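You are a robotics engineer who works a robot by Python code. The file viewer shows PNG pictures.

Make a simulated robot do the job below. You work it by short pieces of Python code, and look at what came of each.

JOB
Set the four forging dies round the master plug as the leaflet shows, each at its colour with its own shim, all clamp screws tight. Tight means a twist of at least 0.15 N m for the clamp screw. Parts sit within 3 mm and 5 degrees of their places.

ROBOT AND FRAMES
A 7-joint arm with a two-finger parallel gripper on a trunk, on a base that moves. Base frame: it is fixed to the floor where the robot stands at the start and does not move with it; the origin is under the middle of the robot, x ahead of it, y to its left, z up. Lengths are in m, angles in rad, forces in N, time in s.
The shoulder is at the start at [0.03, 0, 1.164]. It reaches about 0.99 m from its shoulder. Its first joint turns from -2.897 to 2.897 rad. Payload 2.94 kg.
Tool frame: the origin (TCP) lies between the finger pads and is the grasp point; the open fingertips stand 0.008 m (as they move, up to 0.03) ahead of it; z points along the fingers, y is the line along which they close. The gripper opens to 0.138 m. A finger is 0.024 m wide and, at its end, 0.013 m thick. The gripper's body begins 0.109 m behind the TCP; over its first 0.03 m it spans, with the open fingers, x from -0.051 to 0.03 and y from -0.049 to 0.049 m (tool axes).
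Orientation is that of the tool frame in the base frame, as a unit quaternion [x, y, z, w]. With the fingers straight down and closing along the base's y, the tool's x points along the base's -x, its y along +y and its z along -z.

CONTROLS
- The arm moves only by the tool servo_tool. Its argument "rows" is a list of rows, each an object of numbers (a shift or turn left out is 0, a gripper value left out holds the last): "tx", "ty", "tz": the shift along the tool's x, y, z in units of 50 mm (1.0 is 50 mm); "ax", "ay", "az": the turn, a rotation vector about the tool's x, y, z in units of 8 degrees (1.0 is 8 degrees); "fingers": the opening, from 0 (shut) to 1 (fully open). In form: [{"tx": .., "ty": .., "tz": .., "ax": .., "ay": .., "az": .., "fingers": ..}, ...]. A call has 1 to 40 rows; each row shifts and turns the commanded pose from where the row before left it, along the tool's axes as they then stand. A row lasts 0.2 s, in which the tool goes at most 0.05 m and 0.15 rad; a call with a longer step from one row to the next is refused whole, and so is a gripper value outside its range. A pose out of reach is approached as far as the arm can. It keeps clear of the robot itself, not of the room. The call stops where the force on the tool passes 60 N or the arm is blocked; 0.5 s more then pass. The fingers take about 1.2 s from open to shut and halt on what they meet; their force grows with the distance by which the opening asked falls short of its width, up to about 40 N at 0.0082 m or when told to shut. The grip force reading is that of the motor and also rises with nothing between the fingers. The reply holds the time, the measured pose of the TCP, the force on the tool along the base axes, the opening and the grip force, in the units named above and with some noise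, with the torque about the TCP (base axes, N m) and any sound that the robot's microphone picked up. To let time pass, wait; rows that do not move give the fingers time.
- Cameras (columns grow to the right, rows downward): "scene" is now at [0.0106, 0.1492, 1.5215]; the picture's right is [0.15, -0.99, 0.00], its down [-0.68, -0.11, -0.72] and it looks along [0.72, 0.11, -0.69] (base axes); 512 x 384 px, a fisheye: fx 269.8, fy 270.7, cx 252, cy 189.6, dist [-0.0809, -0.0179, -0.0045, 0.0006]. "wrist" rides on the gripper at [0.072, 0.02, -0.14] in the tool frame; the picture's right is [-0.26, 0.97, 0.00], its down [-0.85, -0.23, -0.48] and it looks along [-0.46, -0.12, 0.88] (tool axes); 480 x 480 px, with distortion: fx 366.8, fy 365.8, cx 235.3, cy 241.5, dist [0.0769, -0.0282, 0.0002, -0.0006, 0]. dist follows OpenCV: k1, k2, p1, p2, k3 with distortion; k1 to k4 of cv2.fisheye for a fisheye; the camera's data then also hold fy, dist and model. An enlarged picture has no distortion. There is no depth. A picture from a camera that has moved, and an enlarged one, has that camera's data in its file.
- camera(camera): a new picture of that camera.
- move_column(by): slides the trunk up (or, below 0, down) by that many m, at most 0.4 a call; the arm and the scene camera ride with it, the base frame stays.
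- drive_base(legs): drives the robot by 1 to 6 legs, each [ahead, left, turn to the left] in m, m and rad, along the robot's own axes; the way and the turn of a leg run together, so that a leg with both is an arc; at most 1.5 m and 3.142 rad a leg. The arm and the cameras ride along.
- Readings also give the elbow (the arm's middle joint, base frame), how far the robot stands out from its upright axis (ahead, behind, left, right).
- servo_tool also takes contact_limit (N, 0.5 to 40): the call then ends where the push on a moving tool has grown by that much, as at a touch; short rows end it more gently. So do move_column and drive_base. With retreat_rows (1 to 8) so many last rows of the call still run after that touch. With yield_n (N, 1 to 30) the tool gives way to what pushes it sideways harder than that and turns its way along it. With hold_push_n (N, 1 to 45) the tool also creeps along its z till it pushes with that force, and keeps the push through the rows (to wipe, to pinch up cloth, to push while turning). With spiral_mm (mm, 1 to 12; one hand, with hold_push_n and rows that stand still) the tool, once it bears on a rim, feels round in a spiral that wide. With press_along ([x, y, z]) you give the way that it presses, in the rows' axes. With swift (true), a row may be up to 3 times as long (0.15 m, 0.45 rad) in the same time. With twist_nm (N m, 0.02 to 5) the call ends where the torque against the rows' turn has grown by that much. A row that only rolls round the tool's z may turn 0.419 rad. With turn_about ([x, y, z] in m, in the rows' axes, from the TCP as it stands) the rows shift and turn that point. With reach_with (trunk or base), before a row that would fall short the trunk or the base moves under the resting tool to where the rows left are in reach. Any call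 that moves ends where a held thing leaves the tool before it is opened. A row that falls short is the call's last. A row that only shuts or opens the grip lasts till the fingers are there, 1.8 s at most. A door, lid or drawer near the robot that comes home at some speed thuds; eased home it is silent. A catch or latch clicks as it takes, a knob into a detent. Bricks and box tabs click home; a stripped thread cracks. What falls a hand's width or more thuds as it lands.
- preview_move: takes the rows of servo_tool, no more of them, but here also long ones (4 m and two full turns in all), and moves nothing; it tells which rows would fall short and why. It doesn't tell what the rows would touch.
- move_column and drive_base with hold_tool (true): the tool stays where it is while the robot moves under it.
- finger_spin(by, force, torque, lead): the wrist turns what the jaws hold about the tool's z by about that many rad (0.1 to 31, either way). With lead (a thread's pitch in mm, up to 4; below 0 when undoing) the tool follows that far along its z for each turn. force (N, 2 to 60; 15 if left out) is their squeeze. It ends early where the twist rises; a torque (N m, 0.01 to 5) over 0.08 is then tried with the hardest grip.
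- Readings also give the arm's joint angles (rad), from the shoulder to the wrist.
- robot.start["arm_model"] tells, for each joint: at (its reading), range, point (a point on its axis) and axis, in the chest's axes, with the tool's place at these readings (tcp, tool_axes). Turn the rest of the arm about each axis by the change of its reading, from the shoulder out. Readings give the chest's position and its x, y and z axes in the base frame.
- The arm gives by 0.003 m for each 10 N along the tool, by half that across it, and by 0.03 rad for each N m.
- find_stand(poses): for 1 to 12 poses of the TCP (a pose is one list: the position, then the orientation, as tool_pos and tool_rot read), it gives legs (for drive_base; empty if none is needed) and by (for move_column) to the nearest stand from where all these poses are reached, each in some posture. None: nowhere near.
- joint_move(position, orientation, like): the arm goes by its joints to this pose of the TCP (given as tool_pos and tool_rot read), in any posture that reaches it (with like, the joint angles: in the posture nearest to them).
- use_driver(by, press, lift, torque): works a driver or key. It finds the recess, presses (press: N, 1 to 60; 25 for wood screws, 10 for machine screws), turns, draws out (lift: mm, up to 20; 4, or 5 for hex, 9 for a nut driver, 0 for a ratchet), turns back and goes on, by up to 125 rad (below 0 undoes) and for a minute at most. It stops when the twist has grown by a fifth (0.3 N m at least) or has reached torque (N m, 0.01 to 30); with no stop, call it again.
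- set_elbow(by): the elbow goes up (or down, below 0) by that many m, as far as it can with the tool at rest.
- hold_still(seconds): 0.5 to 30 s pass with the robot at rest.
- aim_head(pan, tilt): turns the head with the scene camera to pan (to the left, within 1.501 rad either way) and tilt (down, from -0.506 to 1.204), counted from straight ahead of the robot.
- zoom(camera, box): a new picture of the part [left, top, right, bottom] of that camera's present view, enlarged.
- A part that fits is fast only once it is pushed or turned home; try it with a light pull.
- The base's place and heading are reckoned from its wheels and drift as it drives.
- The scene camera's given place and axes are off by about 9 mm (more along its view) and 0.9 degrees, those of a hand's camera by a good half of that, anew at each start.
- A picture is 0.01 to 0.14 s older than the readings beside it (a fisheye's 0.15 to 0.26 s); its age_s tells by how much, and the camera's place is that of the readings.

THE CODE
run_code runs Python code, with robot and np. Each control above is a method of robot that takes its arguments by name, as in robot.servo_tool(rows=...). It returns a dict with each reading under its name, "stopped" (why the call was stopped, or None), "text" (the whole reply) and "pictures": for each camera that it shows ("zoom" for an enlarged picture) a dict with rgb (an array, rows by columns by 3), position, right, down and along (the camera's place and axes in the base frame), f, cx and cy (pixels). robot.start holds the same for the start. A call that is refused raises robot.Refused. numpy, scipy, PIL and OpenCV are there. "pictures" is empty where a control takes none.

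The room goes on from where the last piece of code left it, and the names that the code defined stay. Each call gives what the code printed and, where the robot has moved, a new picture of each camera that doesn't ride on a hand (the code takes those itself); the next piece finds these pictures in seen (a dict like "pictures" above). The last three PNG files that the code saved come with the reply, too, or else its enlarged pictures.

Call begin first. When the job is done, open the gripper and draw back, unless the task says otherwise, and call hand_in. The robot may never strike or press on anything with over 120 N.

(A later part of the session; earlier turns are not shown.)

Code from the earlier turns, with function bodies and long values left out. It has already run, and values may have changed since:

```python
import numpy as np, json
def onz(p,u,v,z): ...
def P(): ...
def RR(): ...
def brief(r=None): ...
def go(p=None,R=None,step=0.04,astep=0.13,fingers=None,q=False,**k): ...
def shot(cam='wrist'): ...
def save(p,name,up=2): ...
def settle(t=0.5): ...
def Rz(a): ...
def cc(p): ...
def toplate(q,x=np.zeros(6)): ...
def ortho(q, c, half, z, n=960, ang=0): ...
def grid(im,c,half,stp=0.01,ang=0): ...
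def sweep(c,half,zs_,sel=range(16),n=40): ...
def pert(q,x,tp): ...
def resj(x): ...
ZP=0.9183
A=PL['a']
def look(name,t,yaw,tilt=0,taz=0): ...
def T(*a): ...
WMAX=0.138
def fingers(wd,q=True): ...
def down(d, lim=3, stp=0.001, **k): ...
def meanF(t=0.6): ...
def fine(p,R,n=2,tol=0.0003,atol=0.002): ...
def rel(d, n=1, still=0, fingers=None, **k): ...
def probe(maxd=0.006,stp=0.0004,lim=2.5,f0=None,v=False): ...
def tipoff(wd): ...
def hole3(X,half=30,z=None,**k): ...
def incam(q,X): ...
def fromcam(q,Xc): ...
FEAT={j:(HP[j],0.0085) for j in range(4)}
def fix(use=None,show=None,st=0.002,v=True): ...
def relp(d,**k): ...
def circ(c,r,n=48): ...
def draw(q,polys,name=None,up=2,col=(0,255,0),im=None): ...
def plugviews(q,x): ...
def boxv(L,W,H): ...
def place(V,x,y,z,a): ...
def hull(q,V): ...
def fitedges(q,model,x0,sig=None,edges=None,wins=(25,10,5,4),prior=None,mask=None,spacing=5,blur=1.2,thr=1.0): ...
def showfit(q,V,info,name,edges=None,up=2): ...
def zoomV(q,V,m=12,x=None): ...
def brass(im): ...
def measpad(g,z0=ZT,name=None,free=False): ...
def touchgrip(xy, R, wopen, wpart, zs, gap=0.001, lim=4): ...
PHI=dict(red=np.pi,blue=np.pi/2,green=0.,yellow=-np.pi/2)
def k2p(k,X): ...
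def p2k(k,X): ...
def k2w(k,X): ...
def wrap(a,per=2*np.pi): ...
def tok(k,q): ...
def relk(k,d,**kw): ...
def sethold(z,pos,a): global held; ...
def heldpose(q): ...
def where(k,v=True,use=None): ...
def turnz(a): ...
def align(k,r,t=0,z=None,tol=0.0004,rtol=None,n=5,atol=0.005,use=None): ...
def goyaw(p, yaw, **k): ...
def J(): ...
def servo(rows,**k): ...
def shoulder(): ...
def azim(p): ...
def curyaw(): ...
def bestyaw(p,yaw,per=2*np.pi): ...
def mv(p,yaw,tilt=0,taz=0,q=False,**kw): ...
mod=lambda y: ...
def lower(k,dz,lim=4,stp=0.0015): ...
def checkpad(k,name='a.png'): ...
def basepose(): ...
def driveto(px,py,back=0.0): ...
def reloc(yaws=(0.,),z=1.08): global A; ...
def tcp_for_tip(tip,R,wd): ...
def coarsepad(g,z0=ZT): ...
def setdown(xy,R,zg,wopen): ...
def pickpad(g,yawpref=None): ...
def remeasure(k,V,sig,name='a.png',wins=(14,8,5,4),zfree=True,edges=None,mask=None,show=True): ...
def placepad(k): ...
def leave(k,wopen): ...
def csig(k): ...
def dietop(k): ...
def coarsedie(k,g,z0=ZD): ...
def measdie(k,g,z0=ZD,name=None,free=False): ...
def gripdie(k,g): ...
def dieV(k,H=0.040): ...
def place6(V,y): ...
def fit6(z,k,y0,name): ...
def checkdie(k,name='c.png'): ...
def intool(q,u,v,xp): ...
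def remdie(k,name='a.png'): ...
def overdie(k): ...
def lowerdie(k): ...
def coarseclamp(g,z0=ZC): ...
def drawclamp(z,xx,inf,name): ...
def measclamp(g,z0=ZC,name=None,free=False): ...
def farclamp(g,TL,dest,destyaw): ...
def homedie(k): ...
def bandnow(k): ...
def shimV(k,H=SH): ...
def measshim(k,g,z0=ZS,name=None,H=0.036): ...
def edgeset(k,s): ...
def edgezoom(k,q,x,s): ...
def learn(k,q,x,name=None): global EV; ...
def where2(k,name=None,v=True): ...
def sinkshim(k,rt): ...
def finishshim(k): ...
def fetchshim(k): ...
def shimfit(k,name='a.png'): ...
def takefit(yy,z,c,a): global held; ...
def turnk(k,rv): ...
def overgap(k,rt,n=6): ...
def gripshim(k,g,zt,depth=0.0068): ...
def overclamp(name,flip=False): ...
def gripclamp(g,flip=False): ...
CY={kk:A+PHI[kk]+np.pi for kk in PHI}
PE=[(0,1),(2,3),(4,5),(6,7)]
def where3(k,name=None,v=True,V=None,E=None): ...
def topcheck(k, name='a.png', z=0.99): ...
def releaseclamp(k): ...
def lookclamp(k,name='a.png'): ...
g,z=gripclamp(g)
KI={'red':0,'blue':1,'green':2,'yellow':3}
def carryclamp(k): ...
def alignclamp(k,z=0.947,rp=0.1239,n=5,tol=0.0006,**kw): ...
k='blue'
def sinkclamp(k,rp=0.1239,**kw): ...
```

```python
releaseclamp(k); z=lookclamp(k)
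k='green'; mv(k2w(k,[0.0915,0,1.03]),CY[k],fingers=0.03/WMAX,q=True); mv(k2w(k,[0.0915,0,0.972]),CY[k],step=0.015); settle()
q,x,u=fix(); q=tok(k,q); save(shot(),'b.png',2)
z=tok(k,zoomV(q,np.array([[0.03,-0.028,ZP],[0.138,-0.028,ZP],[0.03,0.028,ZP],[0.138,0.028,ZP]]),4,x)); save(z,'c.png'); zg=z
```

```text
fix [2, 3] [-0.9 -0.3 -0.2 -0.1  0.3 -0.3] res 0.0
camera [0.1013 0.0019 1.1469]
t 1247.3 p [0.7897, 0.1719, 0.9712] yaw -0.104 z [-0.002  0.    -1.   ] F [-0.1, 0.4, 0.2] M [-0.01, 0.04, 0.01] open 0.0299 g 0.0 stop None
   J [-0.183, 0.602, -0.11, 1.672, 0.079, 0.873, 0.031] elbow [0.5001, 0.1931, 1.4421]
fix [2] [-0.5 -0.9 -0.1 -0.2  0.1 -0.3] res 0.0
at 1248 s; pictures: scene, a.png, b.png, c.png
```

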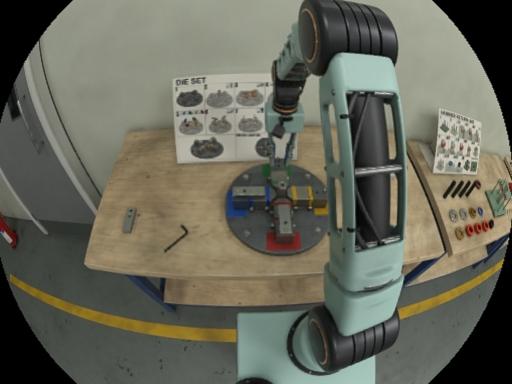

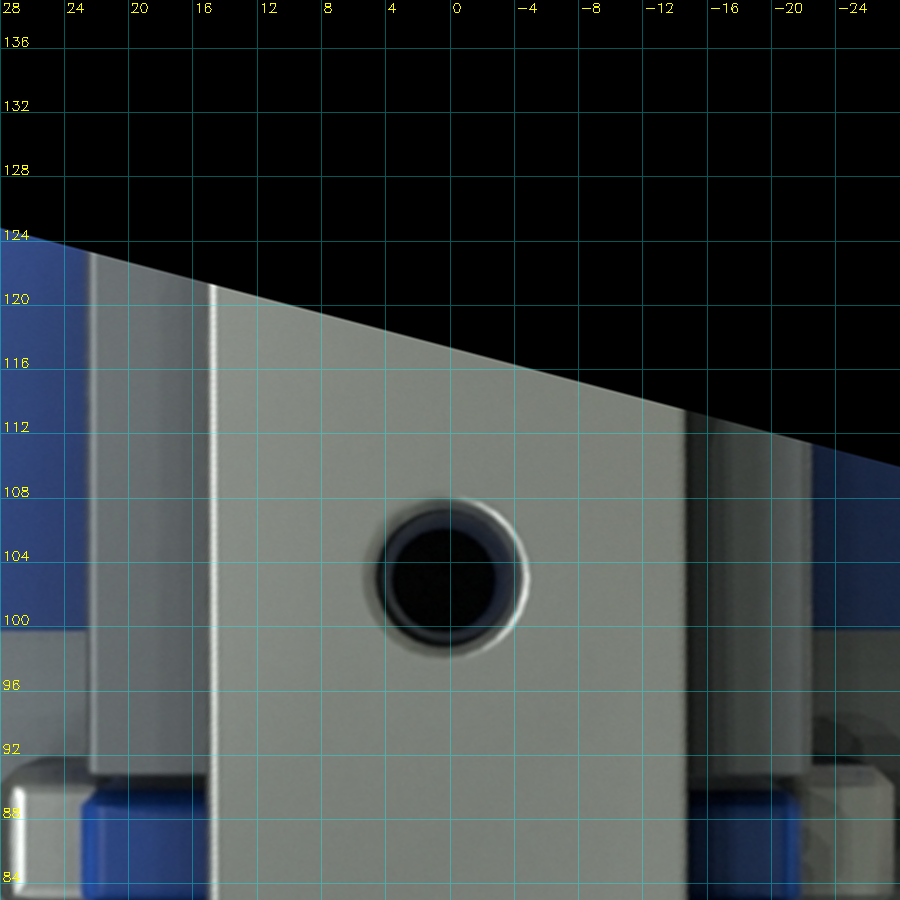

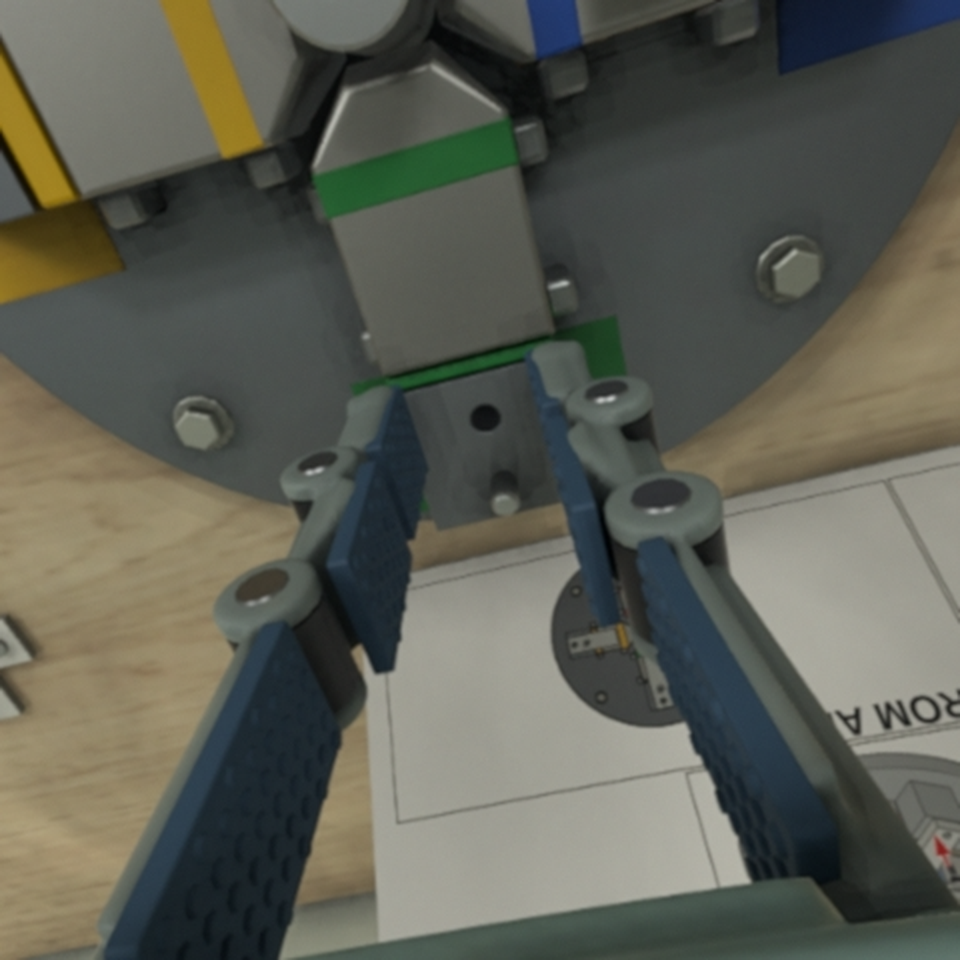

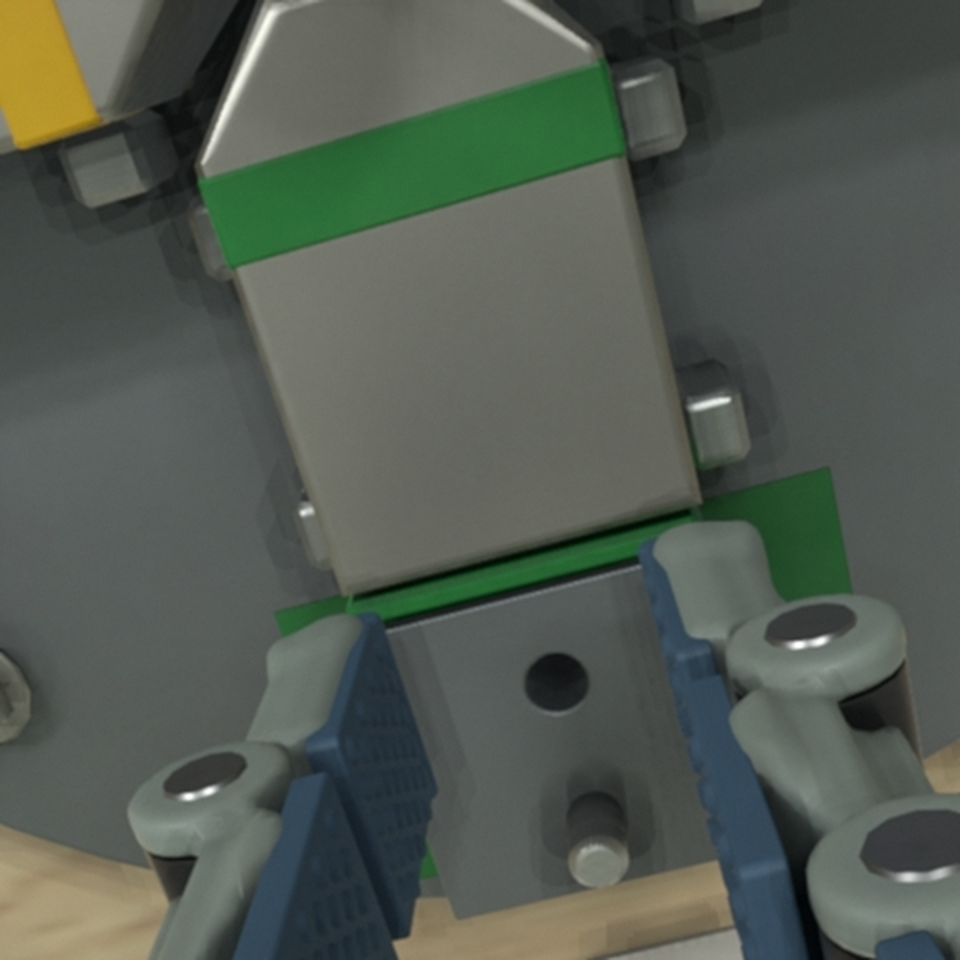

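```python
GV=np.array([[0.0323,-0.021,ZP],[0.0323,0.021,ZP],[0.0423,-0.021,ZP],[0.0423,0.021,ZP],[0.045,-0.0237,ZP],[0.066,-0.0237,ZP],[0.045,0.0237,ZP],[0.066,0.0237,ZP]])
def mod(y):
    W=GV.copy(); W[0:2,0]+=y[0]; W[2:4,0]+=y[1]; W[4:6,1]+=y[2]; W[6:8,1]+=y[3]; W[:4,0]+=-y[4]*W[:4,1]; W[4:,1]+=y[4]*(W[4:,0]-0.055); return W
yy,inf=fitedges(zg,mod,np.zeros(5),edges=PE,wins=(7,4,3),prior=[0.002]*4+[0.01],spacing=2,thr=0.6); print((yy*1000).round(2),inf['n'],inf['inl']); showfit(zg,mod(yy),inf,'c.png',edges=PE)
GV2=mod(yy); GV2[:4,0]-=np.mean(yy[:2])/2
print('pin top', onz(zg,598/2*960/960*zg['rgb'].shape[1]/480,862/2*zg['rgb'].shape[1]/480,0.932) if False else '')
mv([P()[0],P()[1],1.04],curyaw(),q=True)
g=overclamp('c1',flip=True); g,z=gripclamp(g,flip=True)
```

```text
[ 0.55  0.51  0.74  0.05 -5.63] 275 1.0
pin top 
coarse 694.0 654.9 88.6 30.7 3.031
clamp [ 0.6944  0.6549 -0.1075  0.86  ] 325 0.98
plate [-0.0519  0.4705  0.    ]
clamp [ 0.6946  0.6547 -0.1064  0.862 ] 332 0.87
clamp [ 0.694   0.6544 -0.107   0.862 ] 332 1.0
t 1261.9 p [0.6936, 0.6559, 0.8793] yaw -0.110 z [-0.    -0.002 -1.   ] F [0.2, -1.4, 0.3] M [0.01, 0.02, 0.02] open 0.0461 g 0.1 stop stopped in row 10: the force on the tool changed by as much as was asked; the commanded pose now lies on the row's line, as far along as the tool got
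touch at -0.0007833333333333581
t 1263.8 p [0.6927, 0.6552, 0.8809] yaw -0.110 z [-0.    -0.002 -1.   ] F [0.4, 0.4, -0.3] M [0.01, 0.09, 0.01] open 0.0298 g 40.0 stop None
clamp [ 0.6939  0.657  -0.1108  0.862 ] 336 0.83
tool-clamp [-0.0014 -0.0019  0.0189]
at 1264 s; pictures: scene, c.png, a.png, b.png
```

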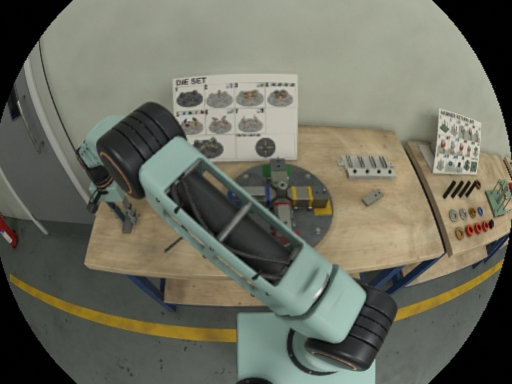

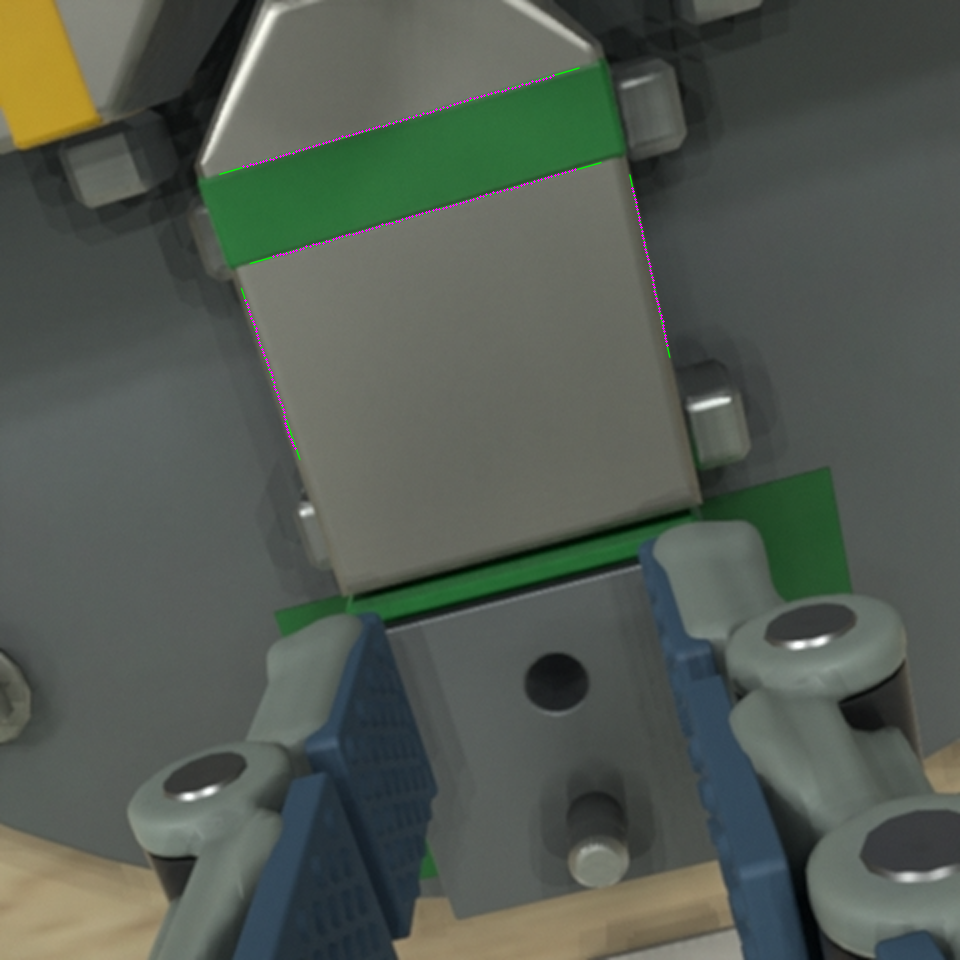

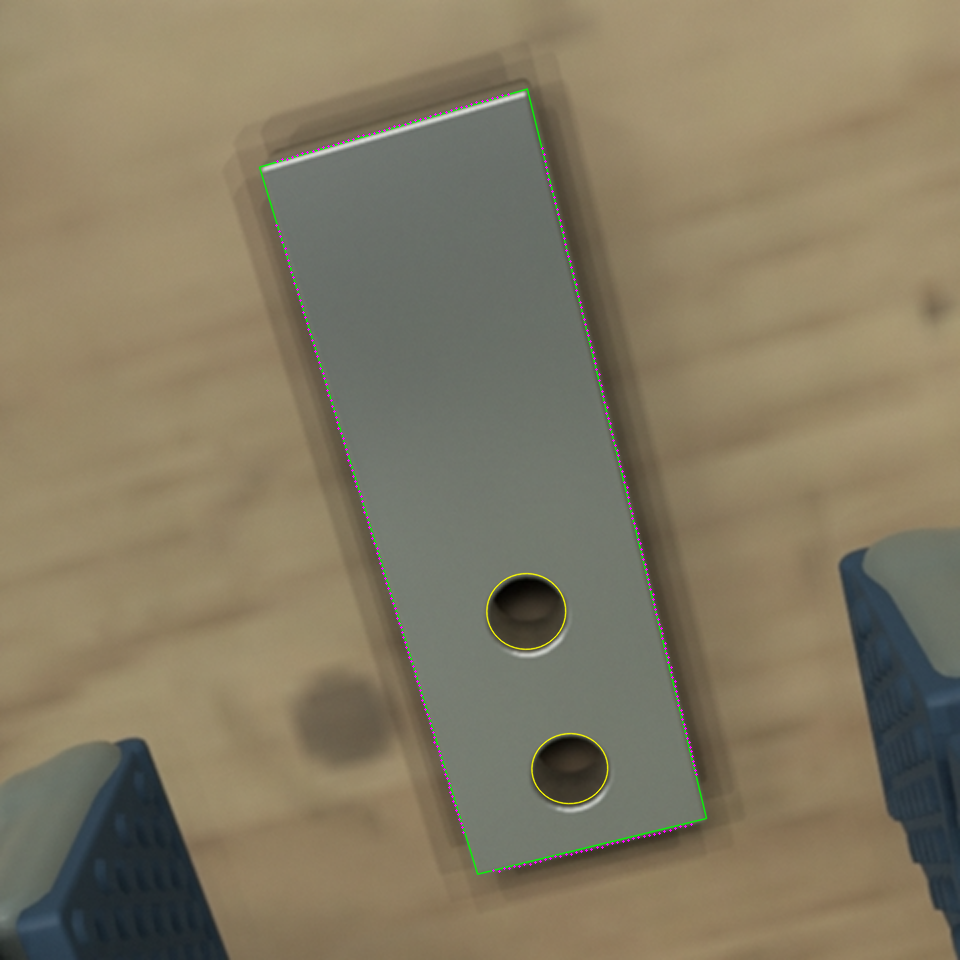

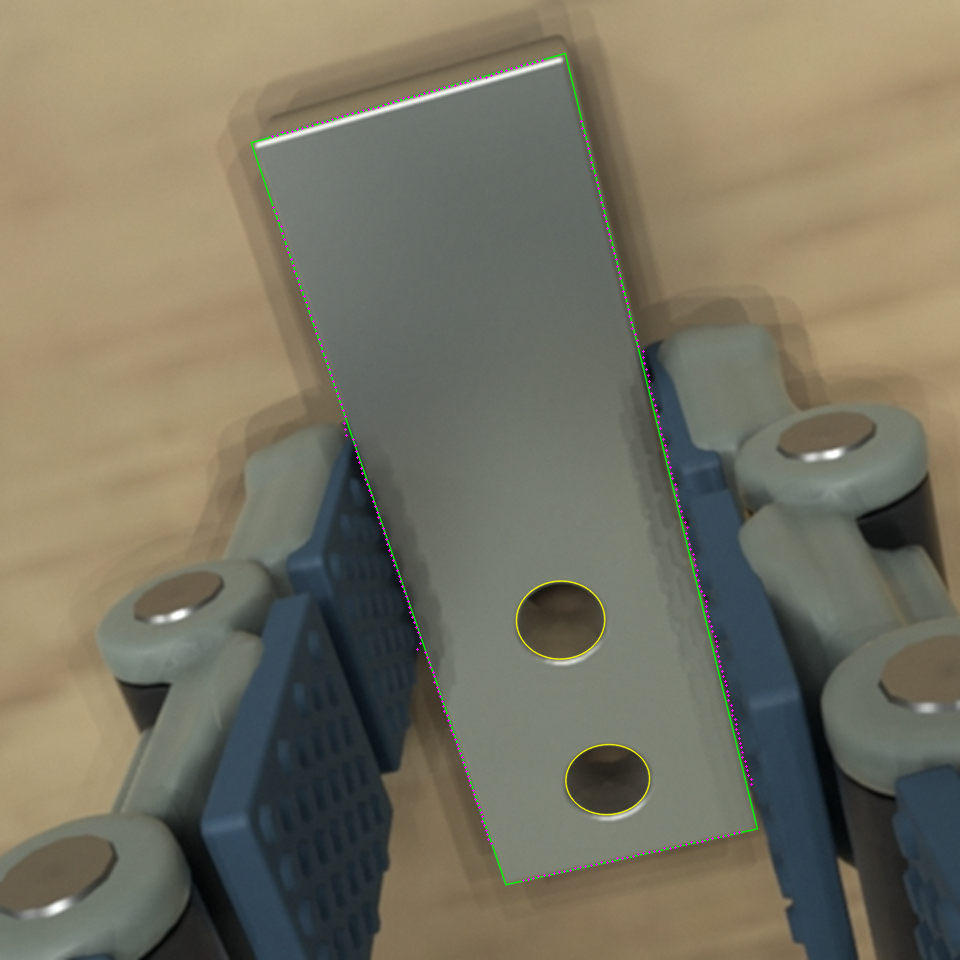

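```python
k='green'; FEAT.pop(KI[k]); carryclamp(k); print(alignclamp(k,V=GV2,rp=0.1241))
```

```text
[ 1.21  0.2  -2.43]
t 1272.9 p [0.7878, 0.1689, 0.9729] yaw -0.100 z [ 0.     0.002 -1.   ] F [-0.2, -0.8, -2.2] M [-0.02, 0.02, -0.01] open 0.0298 g 39.4 stop None
   J [-0.164, 0.593, -0.093, 1.682, 0.073, 0.866, 0.026] elbow [0.4979, 0.1877, 1.443]
no holes
holes [] edges [ 0.9 -0.3  1.3] 318 0.99 pin hole [123.1  -2.4 953. ] screw hole [102.1  -2.4] ang -0.0005
no holes
holes [] edges [ 0.9 -0.4  2.4] 360 0.96 pin hole [124.9   1.3 944.9] screw hole [103.9   1.3] ang -0.0001
no holes
holes [] edges [ 0.7 -0.6  2.7] 360 1.0 pin hole [123.8  -0.  948.4] screw hole [102.8   0. ] ang -0.0004
True
at 1276 s; pictures: scene, a.png
```

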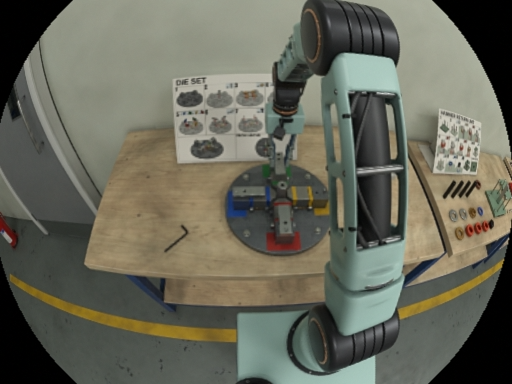

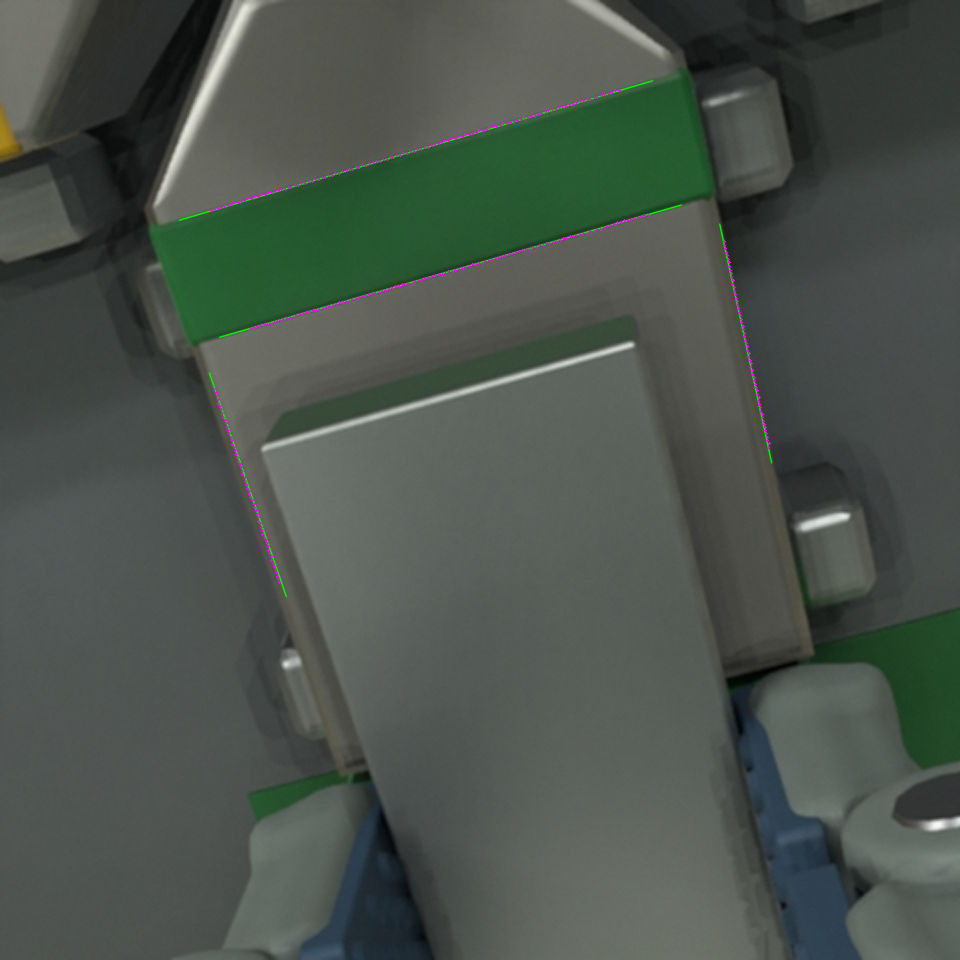

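```python
ok=sinkclamp(k,V=GV2,rp=0.1240); print(ok)
q=tok(k,toplate(cc(shot()))); z=zoomV(q,np.array([[0.095,-0.015,ZP+0.012],[0.137,0.015,ZP+0.012]]),8); save(z,'b.png')
```

```text
no holes
holes [] edges [1.2 1.4 1.7] 360 0.99 pin hole [124.2   0.  939.1] screw hole [103.2   0. ] ang 0.0003
[-0.07 -0.28 -0.2 ]
no holes
holes [] edges [1.2 0.2 1.1] 360 0.98 pin hole [124.    0.1 935.7] screw hole [103.    0.1] ang -0.0001
  touch; F [0.8, -0.2, -2.3] M [0.0, 0.02, 0.0]
no holes
holes [] edges [ 0.3 -0.1  2.4] 360 0.99 pin hole [124.1   0.  928.9] screw hole [103.1   0. ] ang 0.0009
[ 2.68 -0.34  0.29]
t 1284.6 p [0.7889, 0.1719, 0.9488] yaw -0.100 z [ 0.002  0.004 -1.   ] F [2.7, 0.2, -3.6] M [0.01, -0.04, 0.03] open 0.0298 g 40.1 stop None
True
at 1285 s; pictures: scene, a.png, b.png
```

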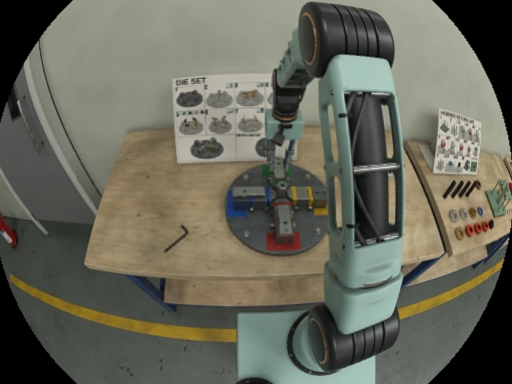

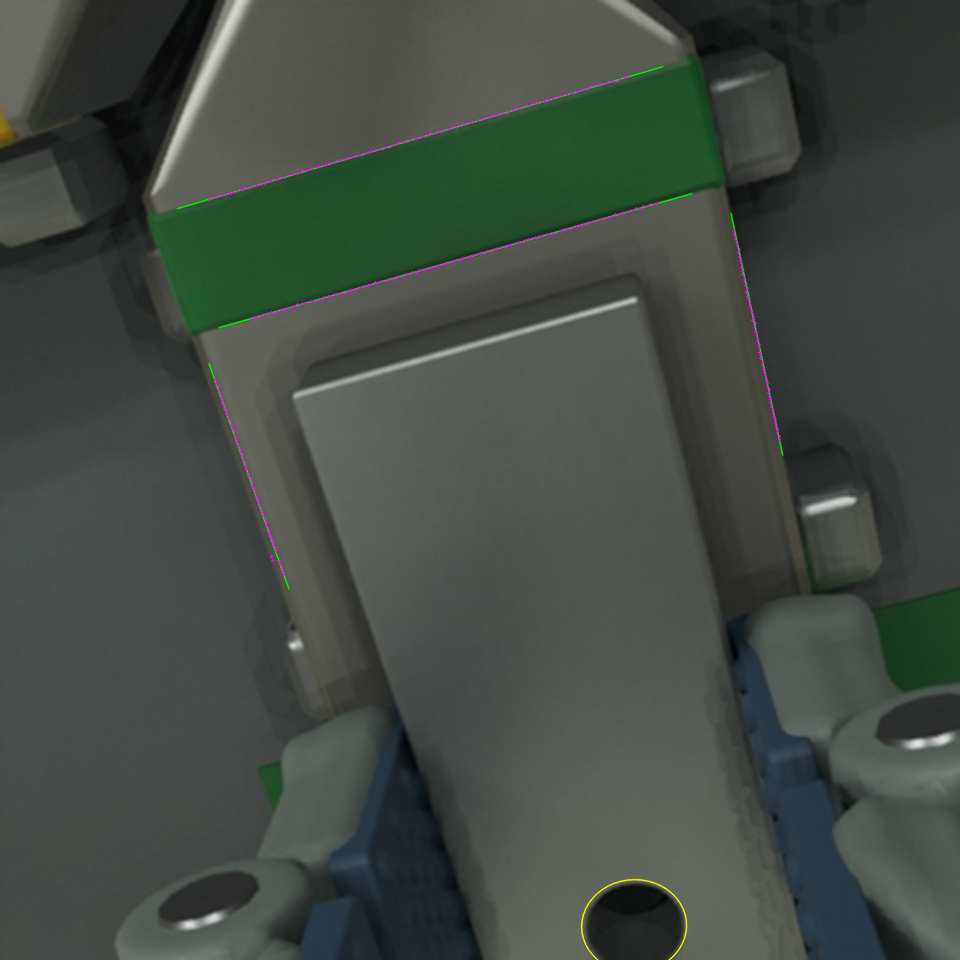

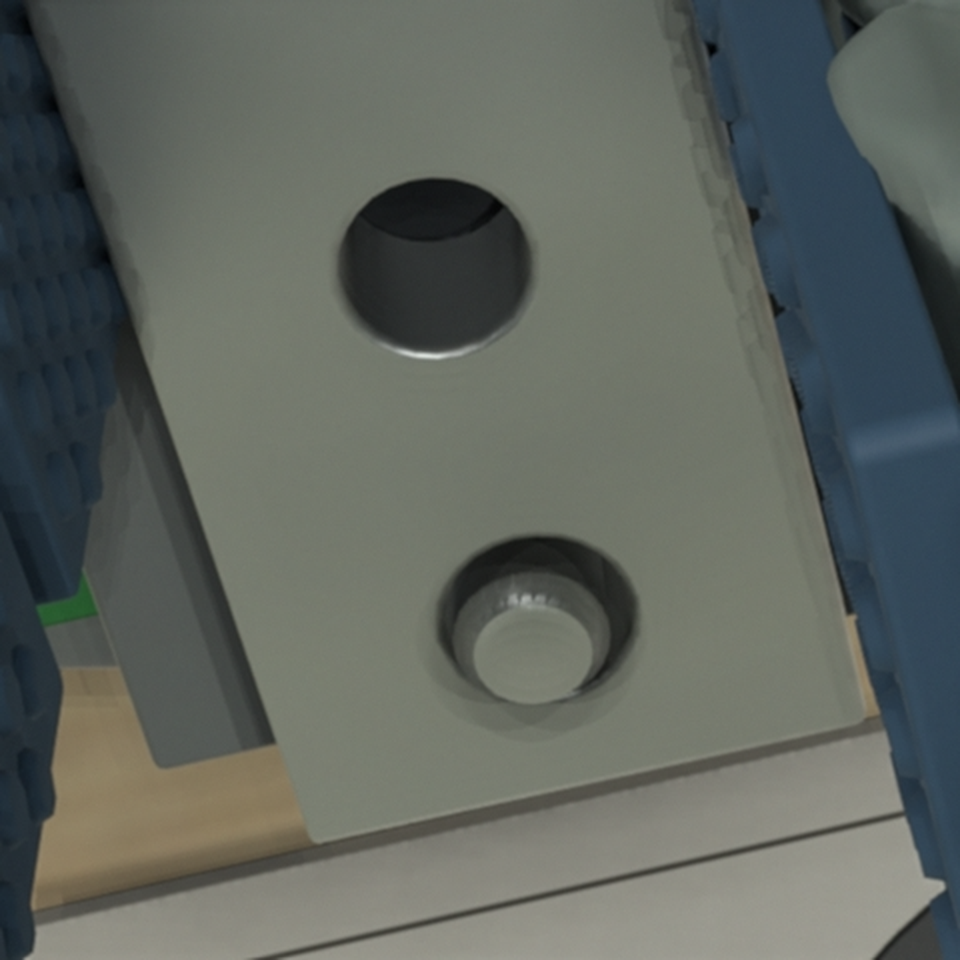

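```python
relk(k,[0.0007,0,0.0003],n=2); hs,a,z=where3(k,V=GV2); print(meanF())
q=tok(k,toplate(cc(shot()))); z=zoomV(q,np.array([[0.095,-0.015,ZP+0.012],[0.137,0.015,ZP+0.012]]),8); save(z,'b.png')
```

```text
no holes
holes [] edges [ 0.3 -0.1  2.2] 360 0.98 pin hole [124.1   0.1 929. ] screw hole [103.1   0. ] ang 0.0012
[ 0.   -0.25 -2.14]
at 1286 s; pictures: scene, b.png
```

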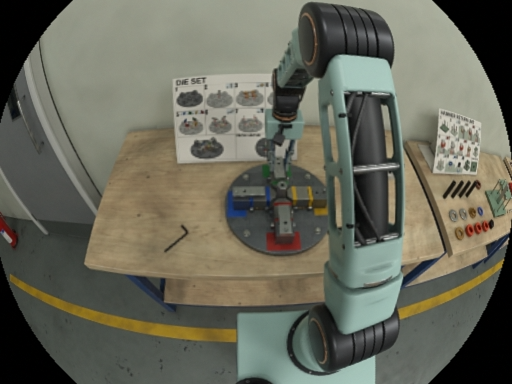

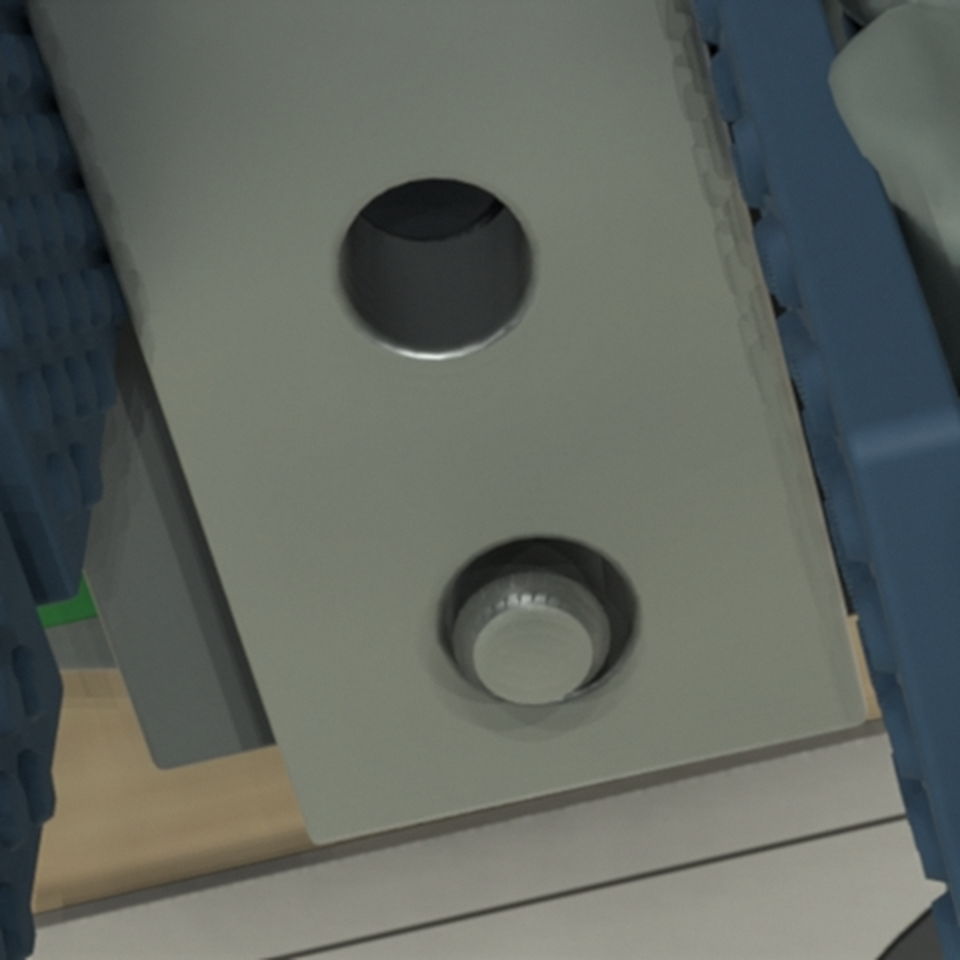

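```python
relk(k,[0.0006,0,0.0],n=2); hs,a,z=where3(k,V=GV2); print(meanF())
```

```text
no holes
holes [] edges [1.1 1.6 2.3] 361 0.99 pin hole [125.1   0.1 929.6] screw hole [104.1   0.1] ang 0.0005
[0.08 0.48 0.25]
at 1288 s; pictures: scene, 2602_zoom.png
```

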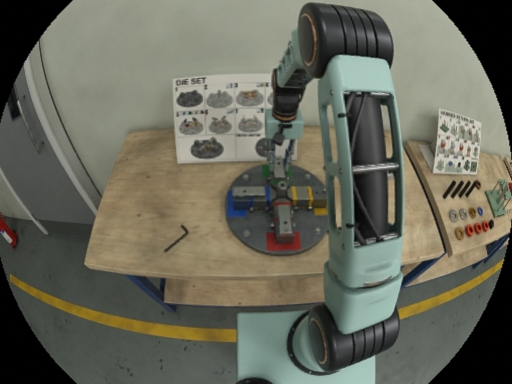

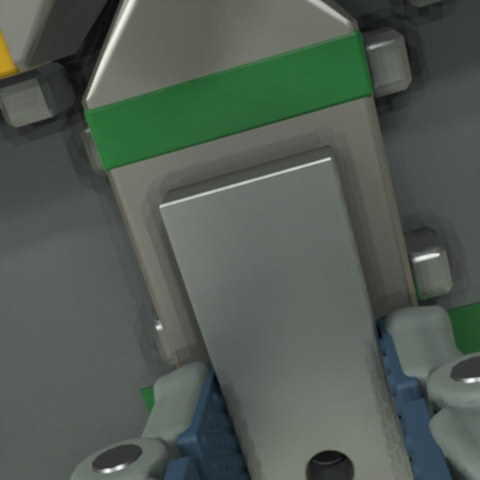

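```python
releaseclamp(k); mv(P(),A+np.pi/2,q=True); z=lookclamp(k)
```

```text
no holes
camera [0.1051 0.0044 1.1457]
at 1297 s; pictures: scene, a.png
```

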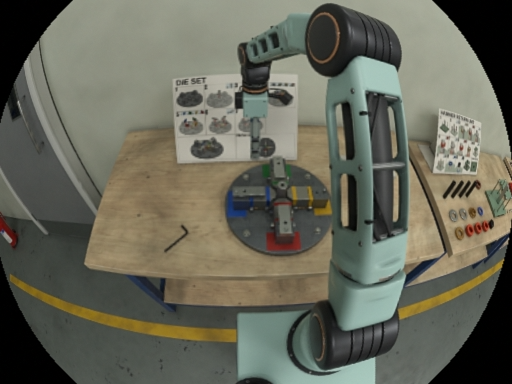

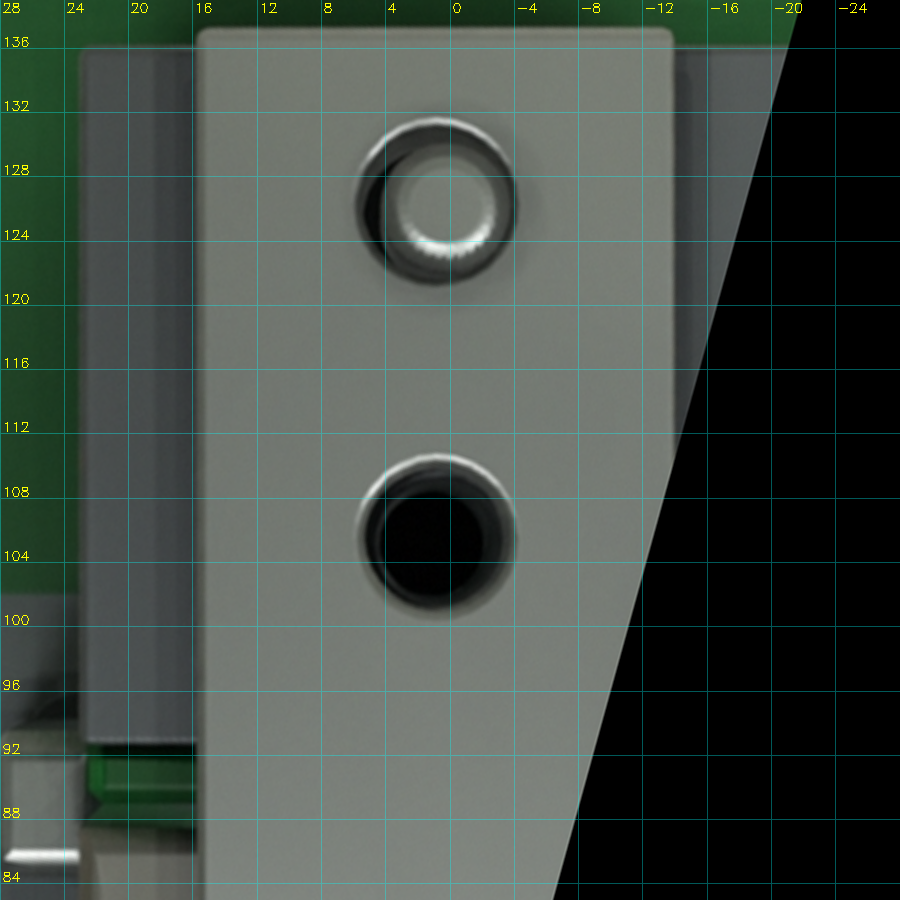

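```python
ZK=ZP+0.012
FEAT.clear()
for kk,(r_,t_) in dict(red=(0.1039,0.0005),blue=(0.1030,0.0003),green=(0.1037,0.0003)).items():
    FEAT[KI[kk]]=(Rz(PHI[kk])@np.array([r_,t_,ZK]),0.0097)
g=overclamp('c4'); g,z=gripclamp(g)
```

```text
coarse 686.7 -141.0 88.6 31.4 1.944
clamp [ 0.6866 -0.1409 -1.2023  0.86  ] 325 1.0
plate [ 0.0212 -0.3219  0.    ]
clamp [ 0.6869 -0.1405 -1.2038  0.862 ] 332 0.91
clamp [ 0.6867 -0.1417 -1.203   0.862 ] 332 0.88
t 1309.5 p [0.6869, -0.1431, 0.8791] yaw 1.938 z [-0.007  0.005 -1.   ] F [0.6, 0.1, 1.0] M [0.0, 0.0, -0.01] open 0.0453 g 0.1 stop stopped in row 10: the force on the tool changed by as much as was asked; the commanded pose now lies on the row's line, as far along as the tool got
touch at -0.000983333333333336
t 1311.1 p [0.687, -0.1418, 0.8803] yaw 1.938 z [-0.008  0.003 -1.   ] F [-0.4, -0.6, 0.1] M [0.01, 0.02, 0.0] open 0.0299 g 39.4 stop None
clamp [ 0.6861 -0.1415 -1.2015  0.862 ] 335 0.77
tool-clamp [ 0.0009 -0.0003  0.0183]
at 1312 s; pictures: scene, a.png, b.png
```

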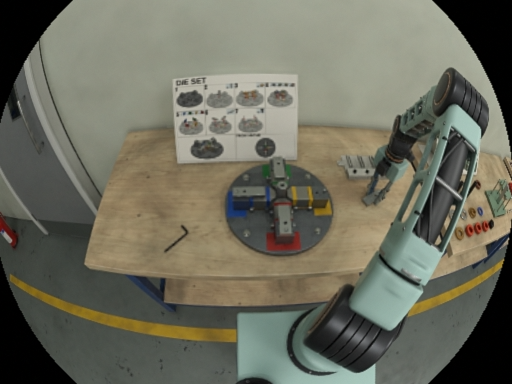

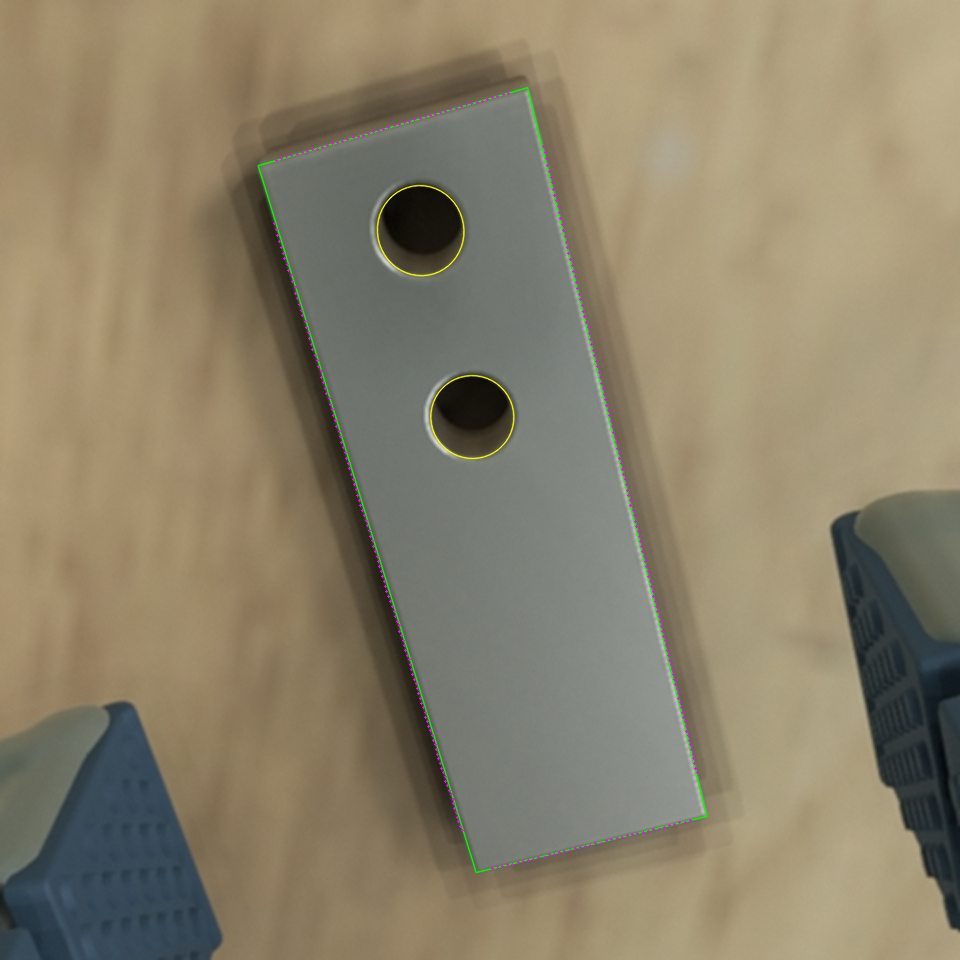

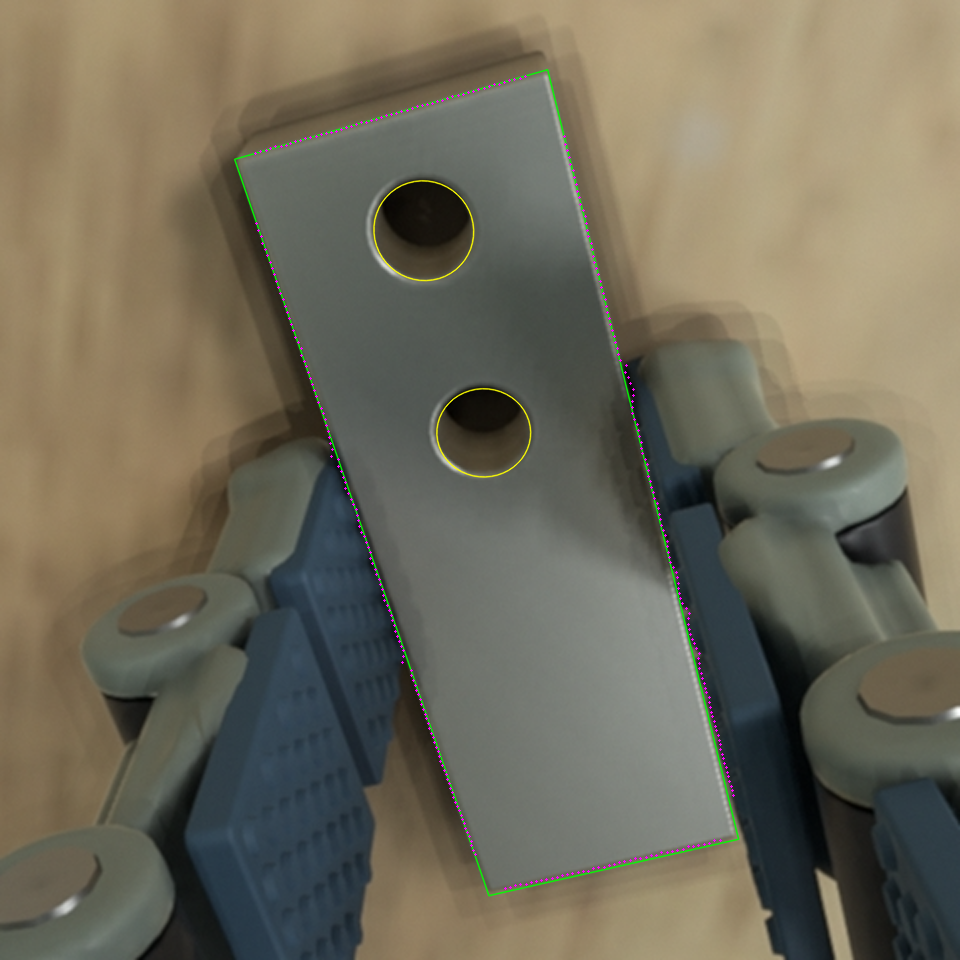

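```python
k='yellow'; carryclamp(k); print(alignclamp(k,rp=0.1240))
```

```text
[ 0.2   0.09 -2.66]
t 1318.4 p [0.6871, 0.0902, 0.9718] yaw 1.469 z [ 0.003  0.006 -1.   ] F [-1.0, 1.2, -2.1] M [-0.04, 0.0, -0.01] open 0.0299 g 40.2 stop None
   J [0.321, 0.408, 0.267, 2.023, -0.15, 0.728, -1.546] elbow [0.4266, 0.114, 1.4829]
holes [0] edges [-0.8 -0.1 -0.4] 226 0.7 pin hole [121.   -1.2 953.5] screw hole [100.   -1.3] ang 0.0028
holes [0] edges [0.2 0.8 0.5] 226 1.0 pin hole [124.1   0.1 948.2] screw hole [103.1   0. ] ang 0.0030
True
at 1320 s; pictures: scene, a.png
```

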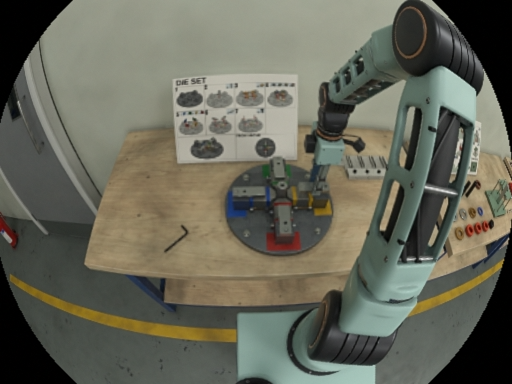

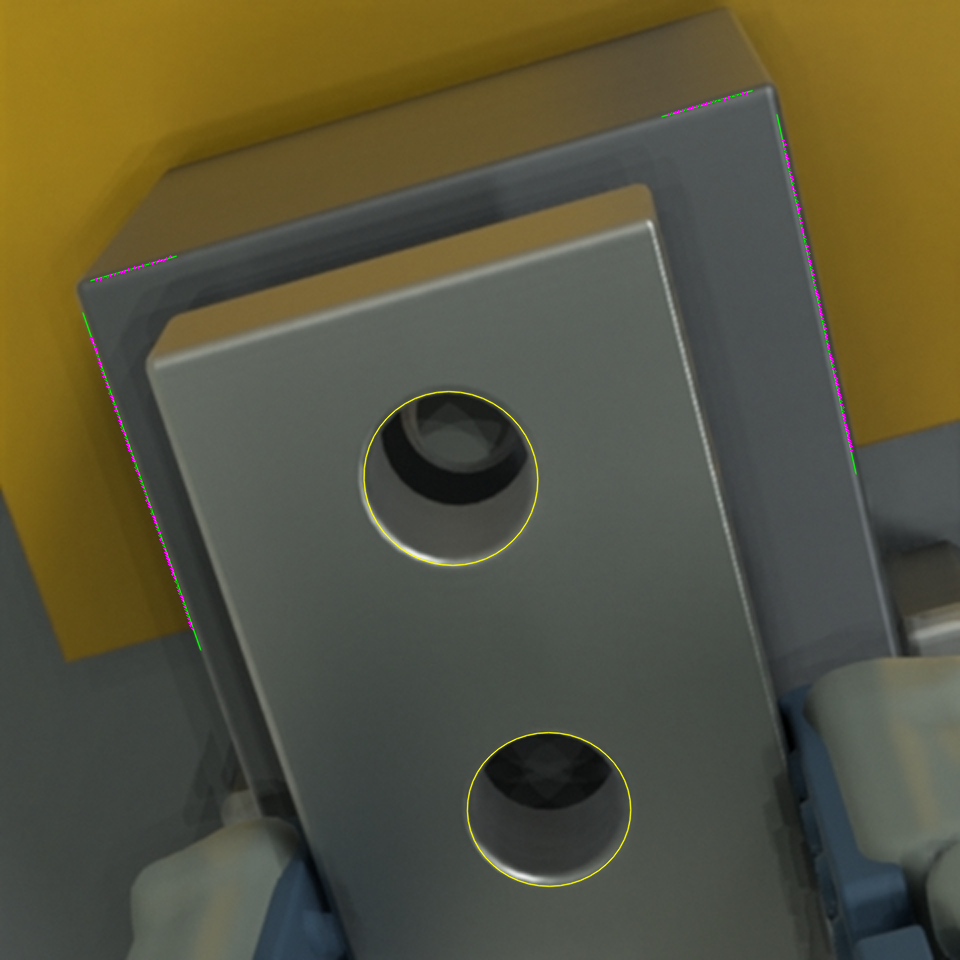

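```python
ok=sinkclamp(k,rp=0.1240); print(ok)
```

```text
holes [0] edges [-0.1  0.3 -0.5] 226 1.0 pin hole [123.6   0.6 940.2] screw hole [102.6   0.5] ang 0.0025
[-0.39 -0.27  0.03]
holes [0] edges [-0.4  0.1 -0.5] 226 1.0 pin hole [123.5   0.5 935.7] screw hole [102.5   0.5] ang 0.0022
  touch; F [0.3, 0.6, -3.0] M [0.02, -0.01, 0.02]
no holes
holes [] edges [ 0.5  0.8 -0.9] 227 0.93 pin hole [124.5   0.3 929.7] screw hole [103.5   0.2] ang 0.0036
[-0.42  0.24  0.05]
t 1328.8 p [0.6903, 0.0874, 0.9491] yaw 1.472 z [-0.005  0.006 -1.   ] F [0.4, -0.7, -2.9] M [-0.01, 0.01, 0.0] open 0.0299 g 40.0 stop None
True
at 1329 s; pictures: scene, a.png
```

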